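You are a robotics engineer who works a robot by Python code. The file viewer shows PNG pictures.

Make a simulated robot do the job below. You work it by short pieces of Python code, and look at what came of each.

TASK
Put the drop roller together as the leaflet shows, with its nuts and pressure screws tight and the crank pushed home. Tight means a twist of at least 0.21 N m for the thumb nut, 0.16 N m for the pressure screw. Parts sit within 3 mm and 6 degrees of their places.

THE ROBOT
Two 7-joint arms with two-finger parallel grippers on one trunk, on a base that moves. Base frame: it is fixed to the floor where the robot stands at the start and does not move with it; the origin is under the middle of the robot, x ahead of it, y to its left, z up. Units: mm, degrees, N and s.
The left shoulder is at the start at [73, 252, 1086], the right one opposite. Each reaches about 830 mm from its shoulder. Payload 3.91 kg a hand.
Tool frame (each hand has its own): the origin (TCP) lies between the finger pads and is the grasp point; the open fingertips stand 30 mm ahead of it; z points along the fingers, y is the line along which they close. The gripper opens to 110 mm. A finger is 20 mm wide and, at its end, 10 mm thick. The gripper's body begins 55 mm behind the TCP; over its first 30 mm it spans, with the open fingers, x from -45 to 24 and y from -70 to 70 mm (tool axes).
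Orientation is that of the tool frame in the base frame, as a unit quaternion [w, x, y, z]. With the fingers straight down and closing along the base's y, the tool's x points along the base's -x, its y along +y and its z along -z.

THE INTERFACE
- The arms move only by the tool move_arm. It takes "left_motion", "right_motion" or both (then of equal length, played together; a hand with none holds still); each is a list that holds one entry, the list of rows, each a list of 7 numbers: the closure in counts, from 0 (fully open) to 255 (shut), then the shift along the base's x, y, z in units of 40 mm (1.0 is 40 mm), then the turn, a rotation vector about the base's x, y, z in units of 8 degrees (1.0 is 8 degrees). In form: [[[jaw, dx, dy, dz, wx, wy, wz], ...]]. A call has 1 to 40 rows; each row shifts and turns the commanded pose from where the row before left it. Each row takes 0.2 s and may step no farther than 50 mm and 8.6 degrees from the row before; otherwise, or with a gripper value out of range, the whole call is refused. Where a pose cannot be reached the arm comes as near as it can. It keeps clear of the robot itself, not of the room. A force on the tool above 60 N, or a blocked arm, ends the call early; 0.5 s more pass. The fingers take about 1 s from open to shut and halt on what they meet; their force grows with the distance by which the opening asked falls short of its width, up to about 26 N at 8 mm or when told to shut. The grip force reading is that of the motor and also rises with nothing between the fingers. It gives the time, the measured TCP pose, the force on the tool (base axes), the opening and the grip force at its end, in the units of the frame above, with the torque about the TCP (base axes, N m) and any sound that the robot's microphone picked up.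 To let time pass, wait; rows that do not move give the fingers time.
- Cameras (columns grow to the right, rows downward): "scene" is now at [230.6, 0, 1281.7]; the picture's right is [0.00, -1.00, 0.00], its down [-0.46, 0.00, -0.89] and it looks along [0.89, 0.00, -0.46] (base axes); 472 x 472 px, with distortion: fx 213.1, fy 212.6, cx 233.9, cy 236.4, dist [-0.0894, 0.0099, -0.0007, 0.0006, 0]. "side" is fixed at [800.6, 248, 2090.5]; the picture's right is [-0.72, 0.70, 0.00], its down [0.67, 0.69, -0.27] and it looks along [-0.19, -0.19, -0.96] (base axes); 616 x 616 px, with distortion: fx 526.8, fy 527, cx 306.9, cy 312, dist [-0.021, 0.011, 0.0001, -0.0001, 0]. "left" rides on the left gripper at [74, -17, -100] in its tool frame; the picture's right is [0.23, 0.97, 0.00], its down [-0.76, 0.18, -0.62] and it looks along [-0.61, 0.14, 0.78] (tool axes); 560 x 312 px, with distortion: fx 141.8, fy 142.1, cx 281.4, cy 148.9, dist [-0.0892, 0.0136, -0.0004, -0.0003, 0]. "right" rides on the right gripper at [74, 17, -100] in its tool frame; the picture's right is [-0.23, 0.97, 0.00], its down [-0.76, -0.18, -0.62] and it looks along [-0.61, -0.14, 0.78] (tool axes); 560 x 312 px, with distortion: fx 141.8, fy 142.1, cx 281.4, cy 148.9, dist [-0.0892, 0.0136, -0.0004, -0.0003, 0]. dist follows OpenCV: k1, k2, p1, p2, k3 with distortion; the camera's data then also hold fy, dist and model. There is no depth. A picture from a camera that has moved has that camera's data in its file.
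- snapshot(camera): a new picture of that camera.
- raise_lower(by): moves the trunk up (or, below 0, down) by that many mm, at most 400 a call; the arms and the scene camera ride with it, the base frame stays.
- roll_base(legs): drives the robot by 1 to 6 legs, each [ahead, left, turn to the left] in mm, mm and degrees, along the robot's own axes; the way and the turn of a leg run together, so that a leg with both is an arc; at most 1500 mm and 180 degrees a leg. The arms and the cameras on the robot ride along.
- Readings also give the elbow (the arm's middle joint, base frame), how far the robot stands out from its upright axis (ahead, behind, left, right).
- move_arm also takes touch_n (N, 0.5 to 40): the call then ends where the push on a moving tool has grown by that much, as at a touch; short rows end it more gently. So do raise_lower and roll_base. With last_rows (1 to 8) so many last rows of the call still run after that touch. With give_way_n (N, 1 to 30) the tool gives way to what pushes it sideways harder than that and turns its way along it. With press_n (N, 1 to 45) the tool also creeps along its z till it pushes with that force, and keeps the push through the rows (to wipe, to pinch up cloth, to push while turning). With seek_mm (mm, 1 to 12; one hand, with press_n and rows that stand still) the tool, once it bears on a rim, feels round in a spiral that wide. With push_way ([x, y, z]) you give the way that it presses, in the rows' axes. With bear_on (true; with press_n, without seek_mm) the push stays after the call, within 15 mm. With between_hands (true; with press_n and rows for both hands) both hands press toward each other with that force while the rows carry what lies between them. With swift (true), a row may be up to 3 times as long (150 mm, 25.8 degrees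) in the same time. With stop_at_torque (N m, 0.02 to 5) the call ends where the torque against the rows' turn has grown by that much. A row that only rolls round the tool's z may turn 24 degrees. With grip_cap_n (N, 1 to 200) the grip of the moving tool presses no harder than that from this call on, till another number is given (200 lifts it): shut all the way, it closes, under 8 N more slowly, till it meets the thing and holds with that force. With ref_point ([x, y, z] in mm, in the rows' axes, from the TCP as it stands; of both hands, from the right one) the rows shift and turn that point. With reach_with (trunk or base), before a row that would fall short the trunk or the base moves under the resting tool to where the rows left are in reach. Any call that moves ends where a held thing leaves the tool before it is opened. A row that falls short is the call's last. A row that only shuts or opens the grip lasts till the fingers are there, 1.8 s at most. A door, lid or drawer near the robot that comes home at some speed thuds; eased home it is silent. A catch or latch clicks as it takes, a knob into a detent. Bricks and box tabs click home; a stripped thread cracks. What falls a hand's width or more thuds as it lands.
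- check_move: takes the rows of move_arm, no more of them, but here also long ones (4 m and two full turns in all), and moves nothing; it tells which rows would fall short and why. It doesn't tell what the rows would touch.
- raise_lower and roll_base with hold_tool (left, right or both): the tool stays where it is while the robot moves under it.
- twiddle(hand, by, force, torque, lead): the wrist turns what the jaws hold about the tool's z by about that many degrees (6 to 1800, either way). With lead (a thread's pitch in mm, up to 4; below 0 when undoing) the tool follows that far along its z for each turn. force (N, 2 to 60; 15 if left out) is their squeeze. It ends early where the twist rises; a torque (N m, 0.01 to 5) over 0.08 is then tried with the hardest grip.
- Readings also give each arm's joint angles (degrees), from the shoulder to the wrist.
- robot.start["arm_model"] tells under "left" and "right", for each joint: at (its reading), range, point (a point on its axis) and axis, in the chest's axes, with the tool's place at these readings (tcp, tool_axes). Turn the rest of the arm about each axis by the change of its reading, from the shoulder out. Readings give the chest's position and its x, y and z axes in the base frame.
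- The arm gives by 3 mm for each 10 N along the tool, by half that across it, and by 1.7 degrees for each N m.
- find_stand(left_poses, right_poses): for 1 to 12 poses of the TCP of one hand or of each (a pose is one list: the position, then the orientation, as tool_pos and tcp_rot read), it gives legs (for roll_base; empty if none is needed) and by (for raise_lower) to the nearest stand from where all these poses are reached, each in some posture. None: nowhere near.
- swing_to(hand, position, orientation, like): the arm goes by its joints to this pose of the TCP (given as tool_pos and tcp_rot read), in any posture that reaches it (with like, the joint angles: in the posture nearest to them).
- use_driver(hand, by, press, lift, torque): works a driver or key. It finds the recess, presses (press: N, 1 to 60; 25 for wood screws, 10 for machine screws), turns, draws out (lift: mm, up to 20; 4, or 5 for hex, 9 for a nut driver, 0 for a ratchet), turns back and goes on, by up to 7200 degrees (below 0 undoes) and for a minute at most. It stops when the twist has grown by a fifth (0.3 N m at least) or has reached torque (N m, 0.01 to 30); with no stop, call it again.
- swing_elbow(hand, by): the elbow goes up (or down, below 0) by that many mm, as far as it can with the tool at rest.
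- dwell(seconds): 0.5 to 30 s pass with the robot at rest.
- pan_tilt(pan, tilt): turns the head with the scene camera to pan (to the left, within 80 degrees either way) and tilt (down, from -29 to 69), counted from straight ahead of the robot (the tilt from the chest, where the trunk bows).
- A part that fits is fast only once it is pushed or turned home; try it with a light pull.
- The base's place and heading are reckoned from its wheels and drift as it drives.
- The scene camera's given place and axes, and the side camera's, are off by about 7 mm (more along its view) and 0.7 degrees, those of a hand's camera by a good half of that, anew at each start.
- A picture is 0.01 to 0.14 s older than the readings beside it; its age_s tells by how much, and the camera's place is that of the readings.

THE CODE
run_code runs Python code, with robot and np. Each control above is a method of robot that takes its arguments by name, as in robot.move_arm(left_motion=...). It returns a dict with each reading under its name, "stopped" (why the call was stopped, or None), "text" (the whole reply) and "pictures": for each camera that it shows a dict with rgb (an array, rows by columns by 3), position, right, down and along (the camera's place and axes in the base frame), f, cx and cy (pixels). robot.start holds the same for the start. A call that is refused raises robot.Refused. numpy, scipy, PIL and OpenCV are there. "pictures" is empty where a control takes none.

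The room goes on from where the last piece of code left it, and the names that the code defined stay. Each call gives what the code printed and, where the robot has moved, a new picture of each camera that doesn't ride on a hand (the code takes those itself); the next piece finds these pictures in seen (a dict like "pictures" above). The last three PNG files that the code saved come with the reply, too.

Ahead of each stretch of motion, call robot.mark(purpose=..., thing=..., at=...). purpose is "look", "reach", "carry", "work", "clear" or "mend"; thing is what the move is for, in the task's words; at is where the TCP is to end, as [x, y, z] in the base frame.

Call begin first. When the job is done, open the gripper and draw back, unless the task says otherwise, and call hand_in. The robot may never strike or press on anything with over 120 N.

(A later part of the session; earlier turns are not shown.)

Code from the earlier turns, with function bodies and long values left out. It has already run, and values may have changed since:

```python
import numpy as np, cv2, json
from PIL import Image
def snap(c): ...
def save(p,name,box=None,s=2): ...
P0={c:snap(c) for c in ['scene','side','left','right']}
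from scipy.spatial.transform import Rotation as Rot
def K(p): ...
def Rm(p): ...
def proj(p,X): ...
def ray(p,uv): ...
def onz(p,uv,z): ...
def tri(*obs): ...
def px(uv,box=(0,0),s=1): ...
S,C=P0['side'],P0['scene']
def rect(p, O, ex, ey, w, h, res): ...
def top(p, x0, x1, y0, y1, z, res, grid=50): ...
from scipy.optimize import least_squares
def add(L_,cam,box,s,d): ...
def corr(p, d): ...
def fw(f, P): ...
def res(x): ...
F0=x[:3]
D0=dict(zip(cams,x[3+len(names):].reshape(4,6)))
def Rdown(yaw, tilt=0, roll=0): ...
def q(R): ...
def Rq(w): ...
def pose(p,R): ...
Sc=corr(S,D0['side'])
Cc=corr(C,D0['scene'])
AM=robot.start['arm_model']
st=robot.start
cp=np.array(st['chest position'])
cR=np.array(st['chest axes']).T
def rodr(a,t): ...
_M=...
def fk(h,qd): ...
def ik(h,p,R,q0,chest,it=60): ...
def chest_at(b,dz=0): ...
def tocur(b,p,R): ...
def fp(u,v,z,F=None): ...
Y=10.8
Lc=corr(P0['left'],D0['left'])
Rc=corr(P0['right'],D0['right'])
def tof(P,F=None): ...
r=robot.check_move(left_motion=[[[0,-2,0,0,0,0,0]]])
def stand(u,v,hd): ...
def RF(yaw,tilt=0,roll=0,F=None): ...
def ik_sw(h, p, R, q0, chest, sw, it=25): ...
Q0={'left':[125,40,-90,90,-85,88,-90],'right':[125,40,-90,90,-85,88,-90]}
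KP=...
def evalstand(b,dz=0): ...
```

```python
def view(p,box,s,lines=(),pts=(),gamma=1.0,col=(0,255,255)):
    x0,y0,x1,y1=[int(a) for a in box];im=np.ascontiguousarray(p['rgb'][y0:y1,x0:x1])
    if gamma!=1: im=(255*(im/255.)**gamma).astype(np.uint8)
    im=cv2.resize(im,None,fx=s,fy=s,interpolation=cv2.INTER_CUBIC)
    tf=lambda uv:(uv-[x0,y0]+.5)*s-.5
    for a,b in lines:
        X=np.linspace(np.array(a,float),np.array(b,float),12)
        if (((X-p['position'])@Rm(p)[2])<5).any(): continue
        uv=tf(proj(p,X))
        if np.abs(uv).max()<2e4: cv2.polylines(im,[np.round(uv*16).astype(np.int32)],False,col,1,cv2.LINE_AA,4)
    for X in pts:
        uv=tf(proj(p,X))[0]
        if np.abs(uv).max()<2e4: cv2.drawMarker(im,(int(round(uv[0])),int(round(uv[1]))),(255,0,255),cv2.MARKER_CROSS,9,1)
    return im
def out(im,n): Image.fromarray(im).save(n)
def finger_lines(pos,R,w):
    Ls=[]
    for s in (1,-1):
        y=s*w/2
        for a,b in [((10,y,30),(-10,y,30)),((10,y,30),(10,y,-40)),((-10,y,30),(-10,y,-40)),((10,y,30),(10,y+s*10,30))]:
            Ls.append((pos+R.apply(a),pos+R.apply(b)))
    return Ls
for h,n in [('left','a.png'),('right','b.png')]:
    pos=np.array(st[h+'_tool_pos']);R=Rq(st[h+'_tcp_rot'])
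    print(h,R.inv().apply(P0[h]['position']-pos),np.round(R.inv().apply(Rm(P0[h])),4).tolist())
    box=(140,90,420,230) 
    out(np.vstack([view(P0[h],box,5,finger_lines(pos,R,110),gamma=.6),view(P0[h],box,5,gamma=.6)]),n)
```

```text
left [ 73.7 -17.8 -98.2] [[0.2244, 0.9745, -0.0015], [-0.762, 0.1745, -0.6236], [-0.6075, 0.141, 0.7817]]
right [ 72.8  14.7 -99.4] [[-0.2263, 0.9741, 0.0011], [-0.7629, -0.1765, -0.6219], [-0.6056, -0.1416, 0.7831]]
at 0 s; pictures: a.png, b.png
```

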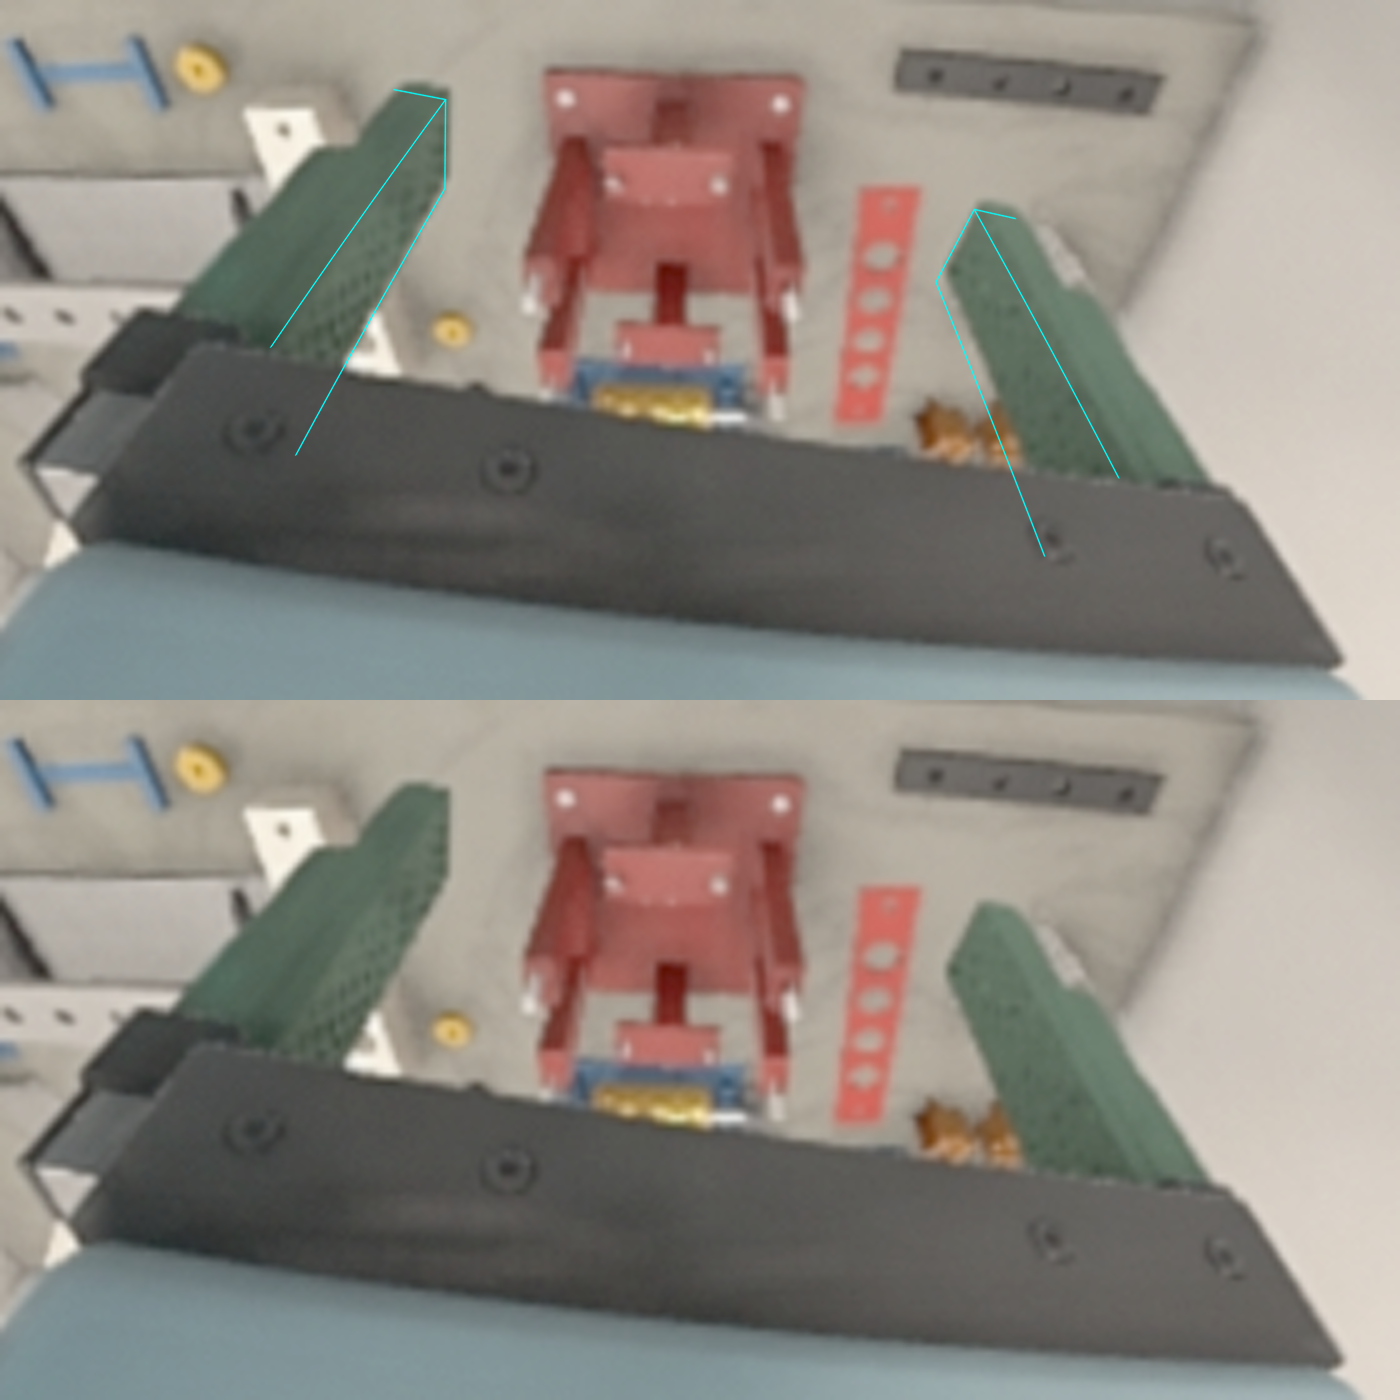

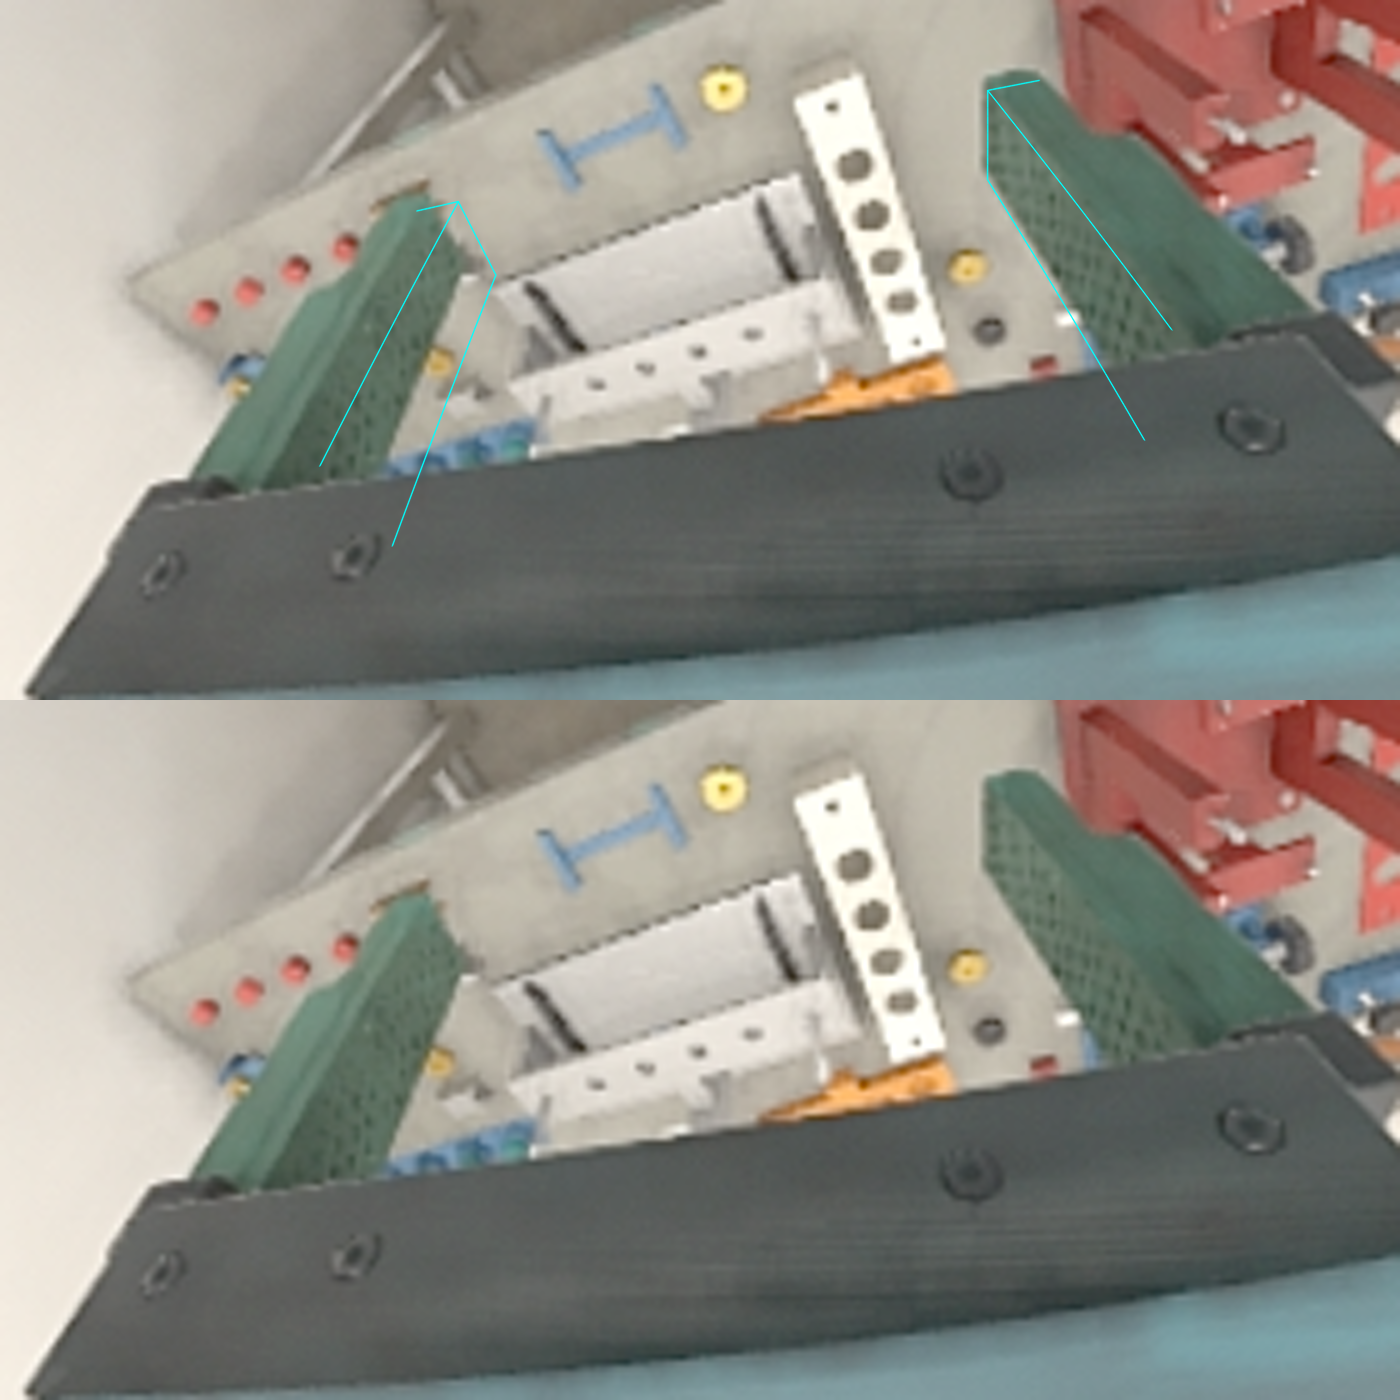

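```python
MOUNT0={'left':dict(position=np.array([74.,-17,-100]),right=np.array([0.2263,0.974,0]),down=np.array([-0.7616,0.1770,-0.6234]),along=np.array([-0.6072,0.1411,0.7819])),
 'right':dict(position=np.array([74.,17,-100]),right=np.array([-0.2263,0.974,0]),down=np.array([-0.7616,-0.1770,-0.6234]),along=np.array([-0.6072,-0.1411,0.7819]))}
for h in MOUNT0: MOUNT0[h].update({k:P0[h][k] for k in ['f','fy','cx','cy','dist']})
gob=[]
add(gob,'left',(140,90),5,{'xr,-y2,zr':(254,428),'xr,-y1,zr':(508,468),'xr,y1,zr':(1051,540),'xr,y2,zr':(1224,555),'xf,-yr,-55':(190,345),'xf,yr,-55':(1228,490),'xb,yb,zb':(1343,662),
 '-tx,-55,30':(449,172),'tx,-55,30':(449,90),'-tx,55,30':(946,268),'tx,55,30':(982,203)})
add(gob,'right',(140,90),5,{'xr,-y2,zr':(162,573),'xr,-y1,zr':(354,555),'xr,y1,zr':(970,473),'xr,y2,zr':(1251,427),'xf,-yr,-55':(152,485),'xf,yr,-55':(1305,335),'xb,-yb,zb':(25,692),
 '-tx,-55,30':(468,262),'tx,-55,30':(428,193),'-tx,55,30':(981,163),'tx,55,30':(984,75)})
gn=['xr','y1','y2','zr','xf','yr','xb','yb','zb','tx'];gg0=[20,25,43,-62,18,52,22,52,-74,9.5]
def gres(x):
    g=dict(zip(gn,x[:10]));D={'left':x[10:16],'right':x[16:22]};r=[]
    for c,e,uv in gob: r+=list((proj(corr(MOUNT0[c],D[c]),eval(e,{},g))[0]-uv)/(0.3 if e.startswith('xr') else .6))
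    for c in D: r+=list(D[c]/np.array([2.3,2.3,3,.3,.3,.3]))
    r+=list((x[:10]-gg0)/np.array([5,9,9,9,5,9,5,9,9,.7]))
    return np.array(r)
o=least_squares(gres,np.r_[gg0,np.zeros(12)]);print(dict(zip(gn,np.round(o.x[:10],1).tolist())),np.round(o.x[10:],2).tolist());print(gres(o.x))
DH={'left':o.x[10:16],'right':o.x[16:22]}
MOUNT={h:corr(MOUNT0[h],DH[h]) for h in DH}
for h in MOUNT: print(MOUNT[h]['position'])
# ---------- motion helpers
from scipy.spatial.transform import Slerp
LAST=dict(robot.start);JAW={'left':0,'right':0}
def cnt(w): return int(round(np.clip(255*(1-w/110),0,255)))
def cur(h): return np.array(LAST[h+'_tool_pos'],float),Rq(LAST[h+'_tcp_rot'])
def upd(r,hs=('left','right'),show=True):
    LAST.update({k:v for k,v in r.items() if k!='pictures'})
    if show:
        print('t',r.get('time'),'stopped:',r.get('stopped'))
        for h in hs:
            if h+'_tool_pos' not in r: continue
            p,R=cur(h);e=(R*Rot.from_quat([0,1,0,0]).inv()).as_euler('ZXY',degrees=True)
            print(' ',h,'pos',p,'uvz',tof(p),'yaw,roll,tilt',e*[1,1,-1],'F',r.get(h+'_wrist_force'),'T',r.get(h+'_torque'),'w',r.get(h+'_gripper_width'),r.get(h+'_grip_force'))
            print('    q',r.get(h+'_joint angles'),'elbow uvz',tof(r.get(h+'_elbow')))
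        known=('time','stopped','text','pictures','trunk travel left (down, up)','robot x, y, heading','stands out','chest position','chest axes','head pan, tilt')
        ex={k:v for k,v in r.items() if k not in known and not any(k.startswith(h+'_'+s) for h in('left','right') for s in('tool_pos','tcp_rot','wrist_force','torque','gripper_width','grip_force','joint angles','elbow'))}
        if ex: print('  ',ex)
    return r
def plan(p0,R0,j0,wps,step=42,rstep=7.8,rnd=40,n=None):
    # wps: list of (pos,R or None,jaw counts or None); corner-rounded, eased path -> list of (p,R,j)
    P=[np.array(p0,float)];Rs=[R0];J=[j0]
    for w in wps:
        P.append(np.array(w[0],float));Rs.append(w[1] if len(w)>1 and w[1] is not None else Rs[-1]);J.append(w[2] if len(w)>2 and w[2] is not None else J[-1])
    Lg=[max(np.linalg.norm(P[i+1]-P[i])/step,np.degrees((Rs[i+1]*Rs[i].inv()).magnitude())/rstep,1e-3) for i in range(len(P)-1)]
    T=np.r_[0,np.cumsum(Lg)];P=np.array(P);sl=Slerp(T,Rot.concatenate(Rs))
    def at(t):
        t=min(max(t,0),T[-1]);p=np.array([np.interp(t,T,P[:,k]) for k in range(3)])
        for i in range(1,len(T)-1):
            va=(P[i]-P[i-1])/Lg[i-1];vb=(P[i+1]-P[i])/Lg[i]
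            d=min(rnd/max(np.linalg.norm(va),np.linalg.norm(vb),1e-6),Lg[i-1]/2,Lg[i]/2)
            if abs(t-T[i])<d:
                s=(t-T[i]+d)/(2*d);p=(1-s)**2*(P[i]-va*d)+2*s*(1-s)*P[i]+s*s*(P[i]+vb*d)
        return p,sl(t),float(np.interp(t,T,J))
    N=int(np.ceil(T[-1]+1.5)) if n is None else n
    wv=np.ones(N)
    if N>=4: wv[0]=.5;wv[-1]=.3;wv[-2]=.7
    elif N>=2: wv[-1]=.5
    ts=np.cumsum(wv)/wv.sum()*T[-1]
    return [at(t) for t in ts]
def rows_of(p0,R0,path):
    rows=[];p,R=np.array(p0,float),R0
    for pp,RR,j in path:
        rows.append([int(round(j))]+((pp-p)/40).tolist()+(np.degrees((RR*R.inv()).as_rotvec())/8).tolist());p,R=pp,RR
    return rows
def mk(left=None,right=None,**kw):
    W={h:w for h,w in(('left',left),('right',right)) if w}
    N=max(len(plan(*cur(h),JAW[h],w,**kw)) for h,w in W.items())
    kw.pop('n',None)
    return {h:rows_of(*cur(h),plan(*cur(h),JAW[h],w,n=N,**kw)) for h,w in W.items()}
def run(rows,show=True,**kw):
    N=len(next(iter(rows.values())))
    for i in range(0,N,40):
        r=robot.move_arm(**{h+'_motion':[v[i:i+40]] for h,v in rows.items()},**kw)
        for h,v in rows.items(): JAW[h]=v[i:i+40][-1][0]
        upd(r,tuple(rows),show and (i+40>=N or bool(r['stopped'])))
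        if r['stopped']: break
    return r
def chk(rows): return robot.check_move(**{h+'_motion':[v[:40]] for h,v in rows.items()})['text']
def go(left=None,right=None,mv={},**kw):
    rows=mk(left,right,**kw);t=chk(rows)
    if 'every row is in reach' not in t: print('NOT RUN:',t);return None
    return run(rows,**mv)
def rel(h,d,n=1,rot=(0,0,0),jaw=None,**kw):
    j=JAW[h] if jaw is None else jaw
    return run({h:[[j]+(np.array(d,float)/40/n).tolist()+(np.array(rot,float)/8/n).tolist()]*n},**kw)
out(np.hstack([top(Sc,450,600,-410,-300,871,6,25),top(Cc,450,600,-410,-300,871,6,25)]),'a.png')
out(np.hstack([top(Sc,620,740,-520,-360,871,4.5,25),top(Cc,620,740,-520,-360,871,4.5,25)]),'b.png')
```

```text
{'xr': 24.8, 'y1': 23.7, 'y2': 43.2, 'zr': -65.8, 'xf': 21.7, 'yr': 54.3, 'xb': 22.7, 'yb': 53.3, 'zb': -74.8, 'tx': 9.2} [-1.86, 1.61, 1.05, 0.0, -0.03, 0.29, -1.1, 2.78, 7.58, 0.0, 0.69, -0.36]
[ 0.1  0.5 -0.4  0.5 -0.2 -1.  -0.2  0.8  1.  -2.2  2.2  1.5  0.   0.   0.3  0.3  0.6  0.2 -1.8 -0.4 -2.1 -1.3 -0.8 -0.5  0.2 -1.2  0.1  0.5 -0.1
  0.3  0.   5.7 -1.6 -2.1  0.  -0.   1.4 -0.7  2.5 -1.5  1.4 -0.1  0.8  0.3 -0.8  0.7  0.4  0.  -0.1  1.  -0.5  1.2  2.5  0.   2.3 -1.2  1.  -0.1
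  0.  -0.4  0.7  0.3  0.1  0.1 -0.1 -0.4]
[  71.7  -18.4 -100.2]
[ 67.5  14.4 -95.8]
at 0 s; pictures: a.png, b.png
```

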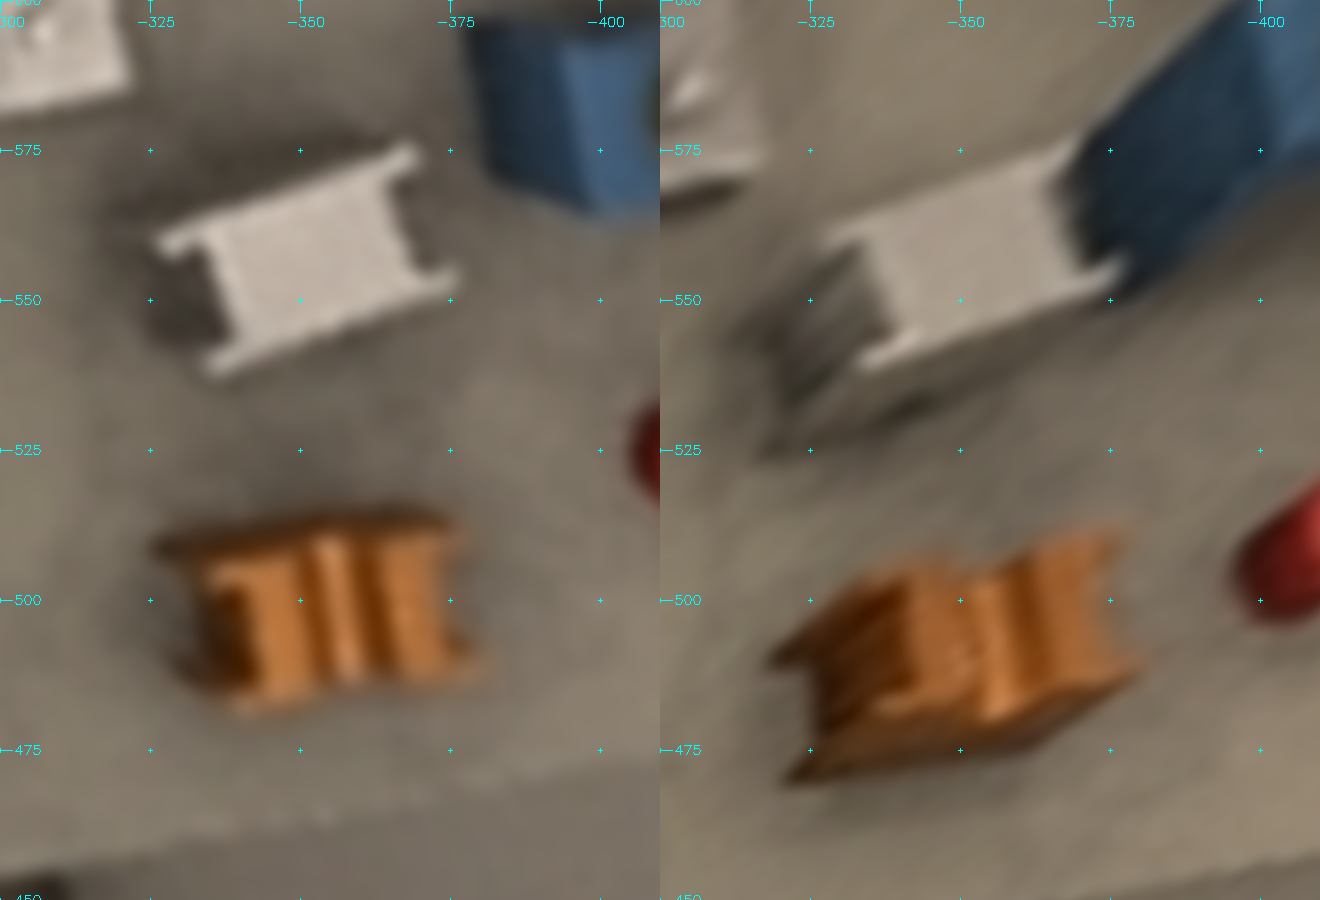

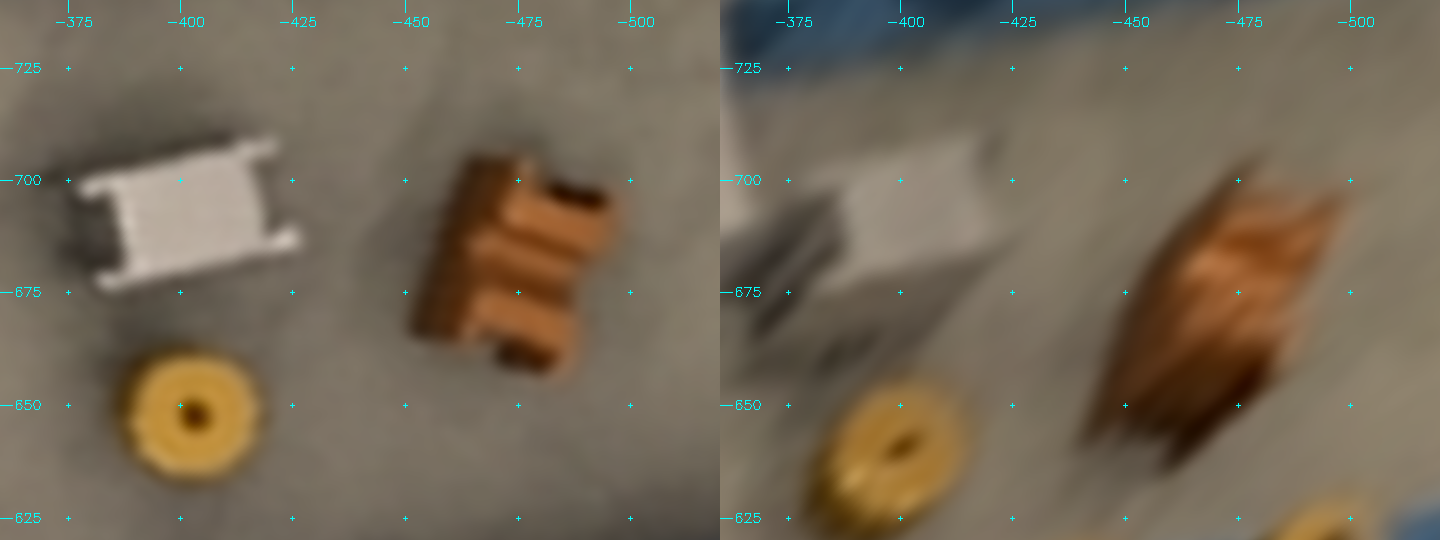

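```python
robot.mark(purpose='reach',thing='lower bearing',at=[496.5,-357.5,886])
r=go(right=[((496.5,-357.5,990),Rdown(-82),cnt(48)),((496.5,-357.5,940),)])
print(r['text'])
def hsnap(h):
    p=snap(h);g=dict(p);p=corr(p,DH[h]);p['given']=g;p['hand']=h
    # tool pose implied by the picture's camera pose
    M0=Rm(MOUNT0[h]);Rt=Rot.from_matrix(Rm(g).T@M0);p['tp']=g['position']-Rt.apply(MOUNT0[h]['position']);p['tR']=Rt
    p['rp'],p['rR']=cur(h);p['w']=LAST[h+'_gripper_width'];p['base']=LAST['robot x, y, heading']
    HP.append(p);return p
HP=[]
p=hsnap('right');print(p['tp'],p['rp'])
save(p,'a.png',s=2.5)
out(top(p,450,600,-410,-300,871,6,25),'b.png')
```

```text
t 3.3 stopped: None
  right pos [ 497.9 -360.1  938.2] uvz [ -94.4 -547.2  938.2] yaw,roll,tilt [-82.    0.   -0.3] F [-0.3, 0.0, 0.6] T [0.0, -0.03, -0.03] w 48.2 0.2
    q [129.5, 63.7, -93.6, 104.5, -85.1, 92.9, -57.3] elbow uvz [-375.8 -673.6 1109.2]
   {"right joints allow a turn about the tool's z of": [230.0, -110.0]}
time: 3.3
left_tool_pos: [316.3, 181.7, 1174.5]
left_tcp_rot: [0.0, -0.001, 1.0, -0.001]
left_wrist_force: [-0.2, -0.8, -0.5]
left_torque: [-0.01, -0.01, 0.02]
left_gripper_width: 110.2
left_grip_force: 0.0
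left_joint angles: [146.6, 41.3, -62.5, 119.1, -47.4, 115.3, -87.2]
left_elbow: [307.3, 455.0, 1212.7]
right_tool_pos: [497.9, -360.1, 938.2]
right_tcp_rot: [-0.002, 0.656, 0.755, 0.002]
right_wrist_force: [-0.3, 0.0, 0.6]
right_torque: [0.0, -0.03, -0.03]
right_gripper_width: 48.2
right_grip_force: 0.2
right_joint angles: [129.5, 63.7, -93.6, 104.5, -85.1, 92.9, -57.3]
right_elbow: [245.2, -537.2, 1109.2]
right joints allow a turn about the tool's z of: [230.0, -110.0]
trunk travel left (down, up): [-350.0, 164.0]
robot x, y, heading: [-1.2, -0.9, -0.2]
stands out: [557.0, 306.0, 526.0, 606.0]
chest position: [56.6, -0.2, 1095.0]
chest axes: [[0.8589, 0.0, -0.5121], [0.0, 1.0, 0.0], [0.5121, 0.0, 0.8589]]
head pan, tilt: [0.0, 27.1]
[ 497.2 -360.9  939.1] [ 497.9 -360.1  938.2]
at 3 s; pictures: scene, side, a.png, b.png
```

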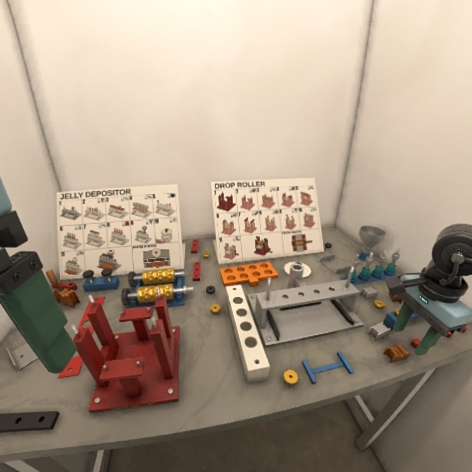

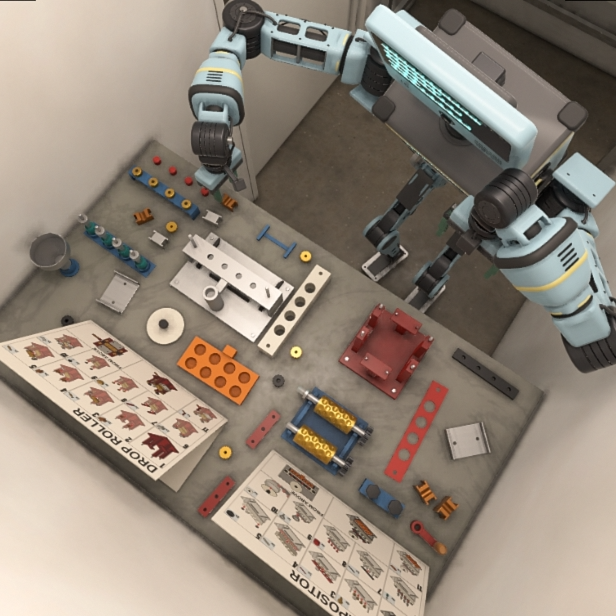

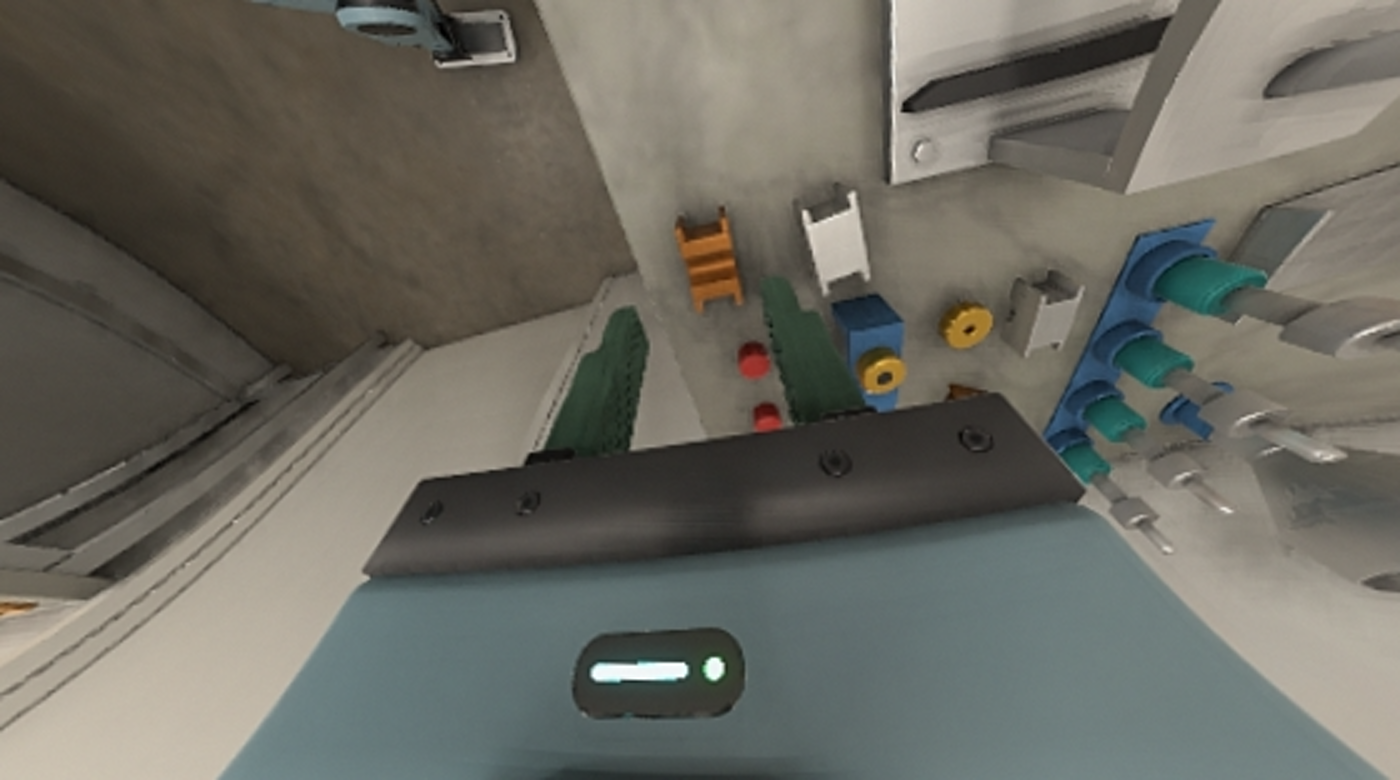

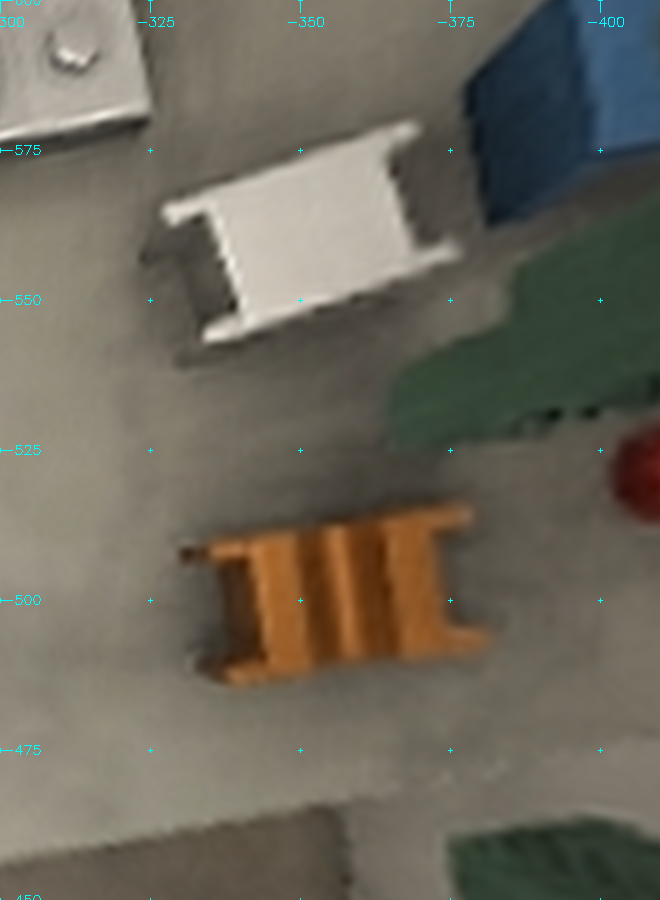

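```python
out(view(p,(220,60,360,190),9,finger_lines(p['tp'],p['tR'],48.2),gamma=.7),'a.png')
out(view(p,(220,60,360,190),9,gamma=.7),'b.png')
S1=corr(seen['side'],D0['side']);C1=corr(seen['scene'],D0['scene'])
def body_lines(pos,R):
    Ls=[]
    def box(lo,hi):
        for i in range(3):
            for a in(0,1):
                for b in(0,1):
                    A=np.array(lo,float);B=np.array(lo,float);B[i]=hi[i];j,k=[t for t in range(3) if t!=i]
                    A[j]=B[j]=(lo,hi)[a][j];A[k]=B[k]=(lo,hi)[b][k];Ls.append((pos+R.apply(A),pos+R.apply(B)))
    box((-22,-54,-75),(22,54,-55));return Ls
out(np.hstack([view(S1,(185,150,255,220),10,finger_lines(p['tp'],p['tR'],48.2)+body_lines(p['tp'],p['tR'])),view(C1,(385,275,472,362),700/87,finger_lines(p['tp'],p['tR'],48.2)+body_lines(p['tp'],p['tR']))[:700]]),'c.png')
```

```text
at 3 s; pictures: a.png, b.png, c.png
```

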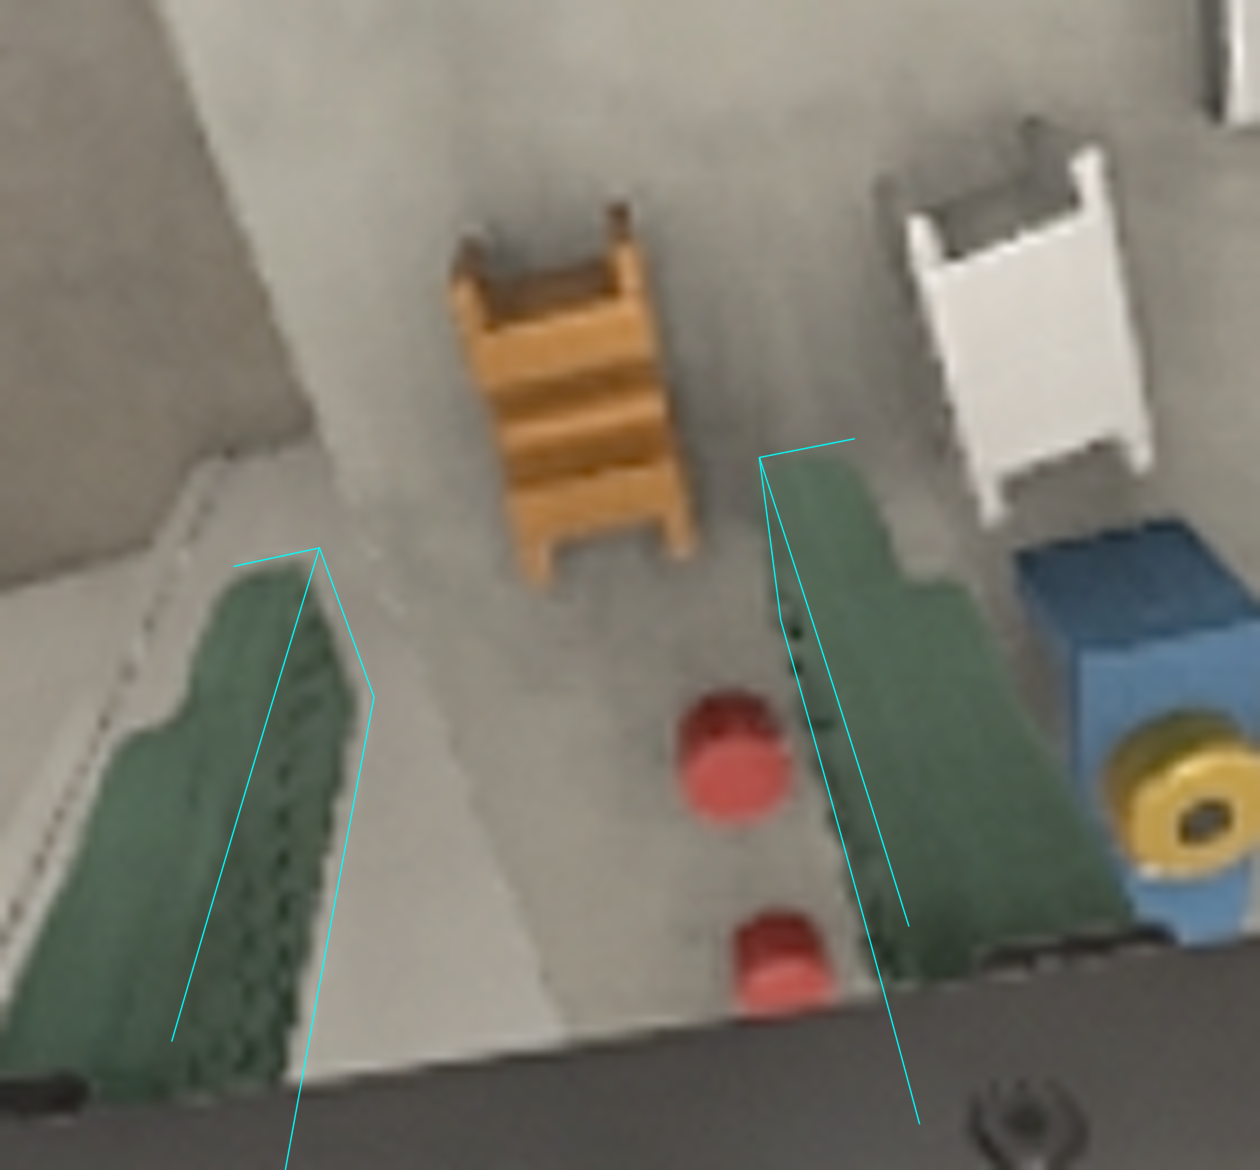

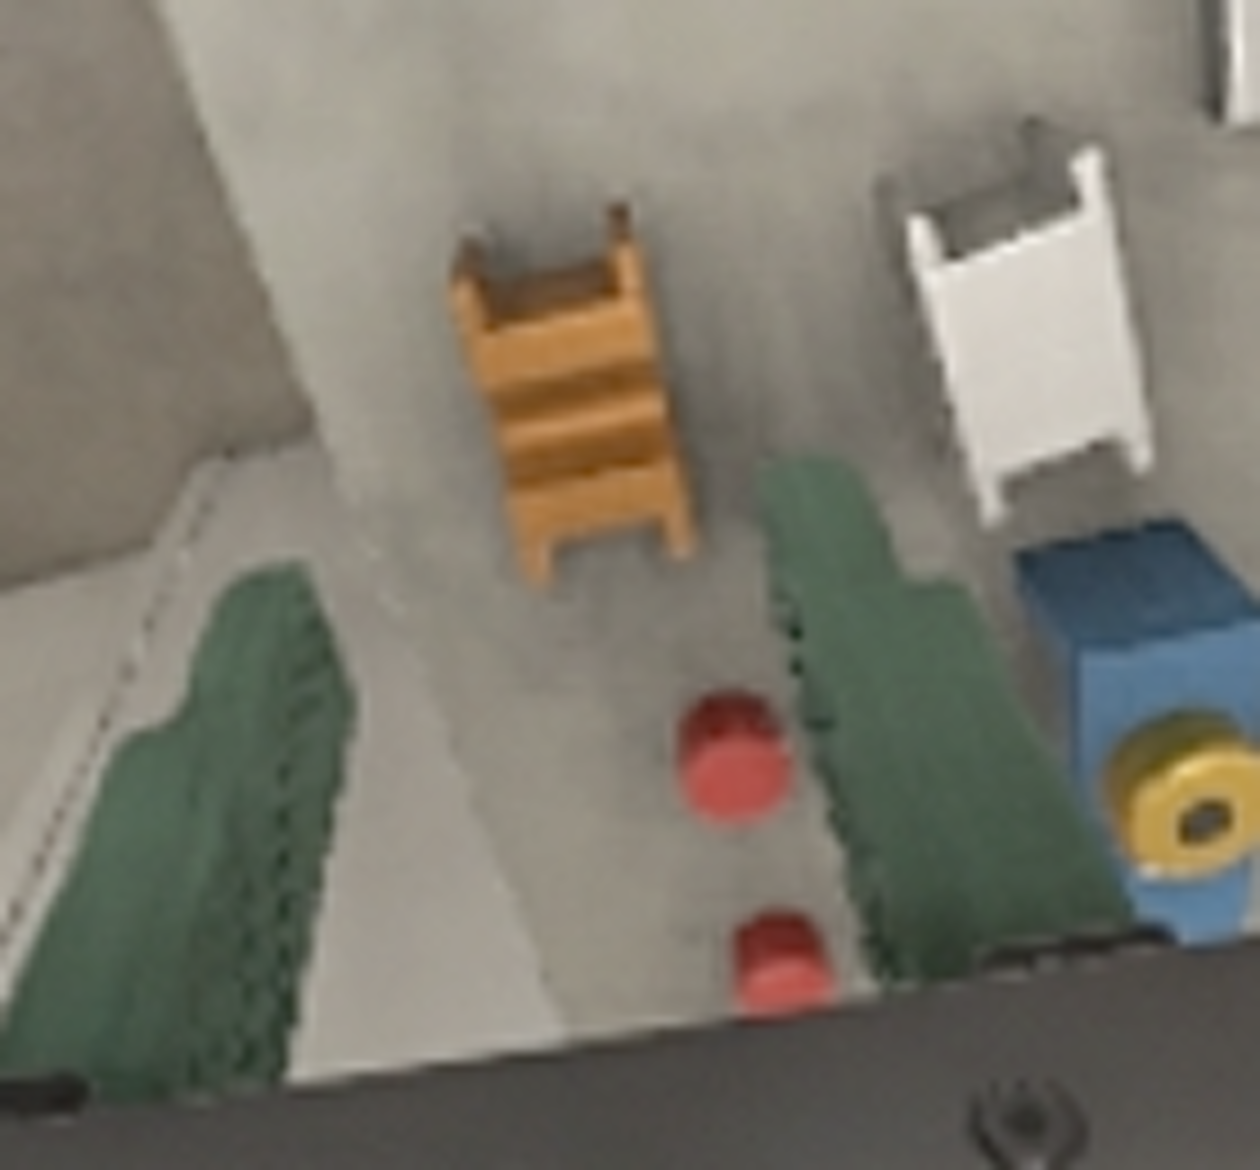

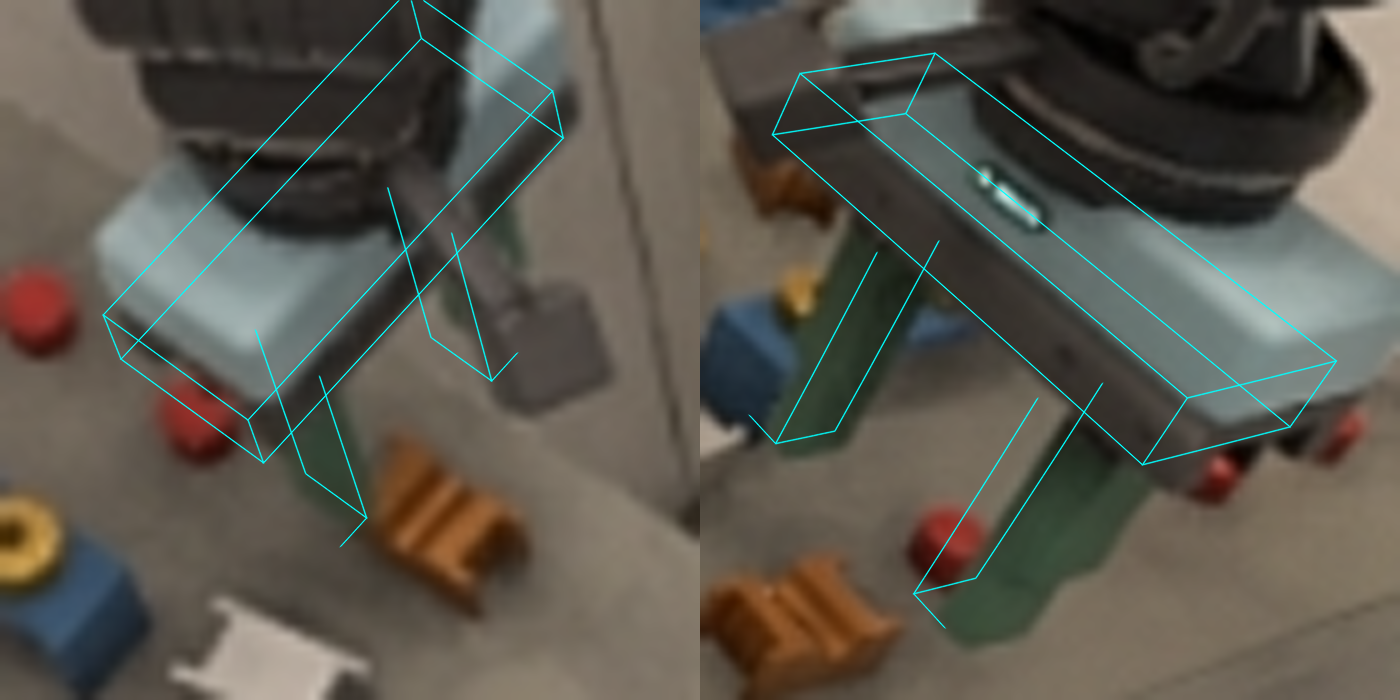

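```python
def boxl(pos,R,lo,hi):
    Ls=[]
    for i in range(3):
        for a in(0,1):
            for b in(0,1):
                A=np.array(lo,float);B=np.array(lo,float);B[i]=hi[i];j,k=[t for t in range(3) if t!=i]
                A[j]=B[j]=(lo,hi)[a][j];A[k]=B[k]=(lo,hi)[b][k];Ls.append((pos+R.apply(A),pos+R.apply(B)))
    return Ls
ims=[]
for h,box in [('right',(310,95,410,195)),('left',(425,185,525,285))]:
    pos=np.array(st[h+'_tool_pos']);R=Rq(st[h+'_tcp_rot'])
    ims.append(np.vstack([view(Sc,box,7,body_lines(pos,R)+finger_lines(pos,R,110),[P0[h]['position'],pos+R.apply([-45,0,-85])],gamma=.7),view(Sc,box,7,gamma=.7)]))
out(np.hstack(ims),'a.png')
out(view(seen['scene'],(372,210,472,365),8,gamma=.6),'b.png')
out(view(seen['side'],(170,110,260,210),11,gamma=.6),'c.png')
T=onz(p,px((625,243),(220,60),9),871)
zs=np.arange(835,870,.5);e=[np.linalg.norm(proj(p,[T[0],T[1],z])[0]-px((618,205),(220,60),9)) for z in zs];print(zs[np.argmin(e)],min(e))
```

```text
851.0 0.042454372345745575
at 3 s; pictures: a.png, b.png, c.png
```

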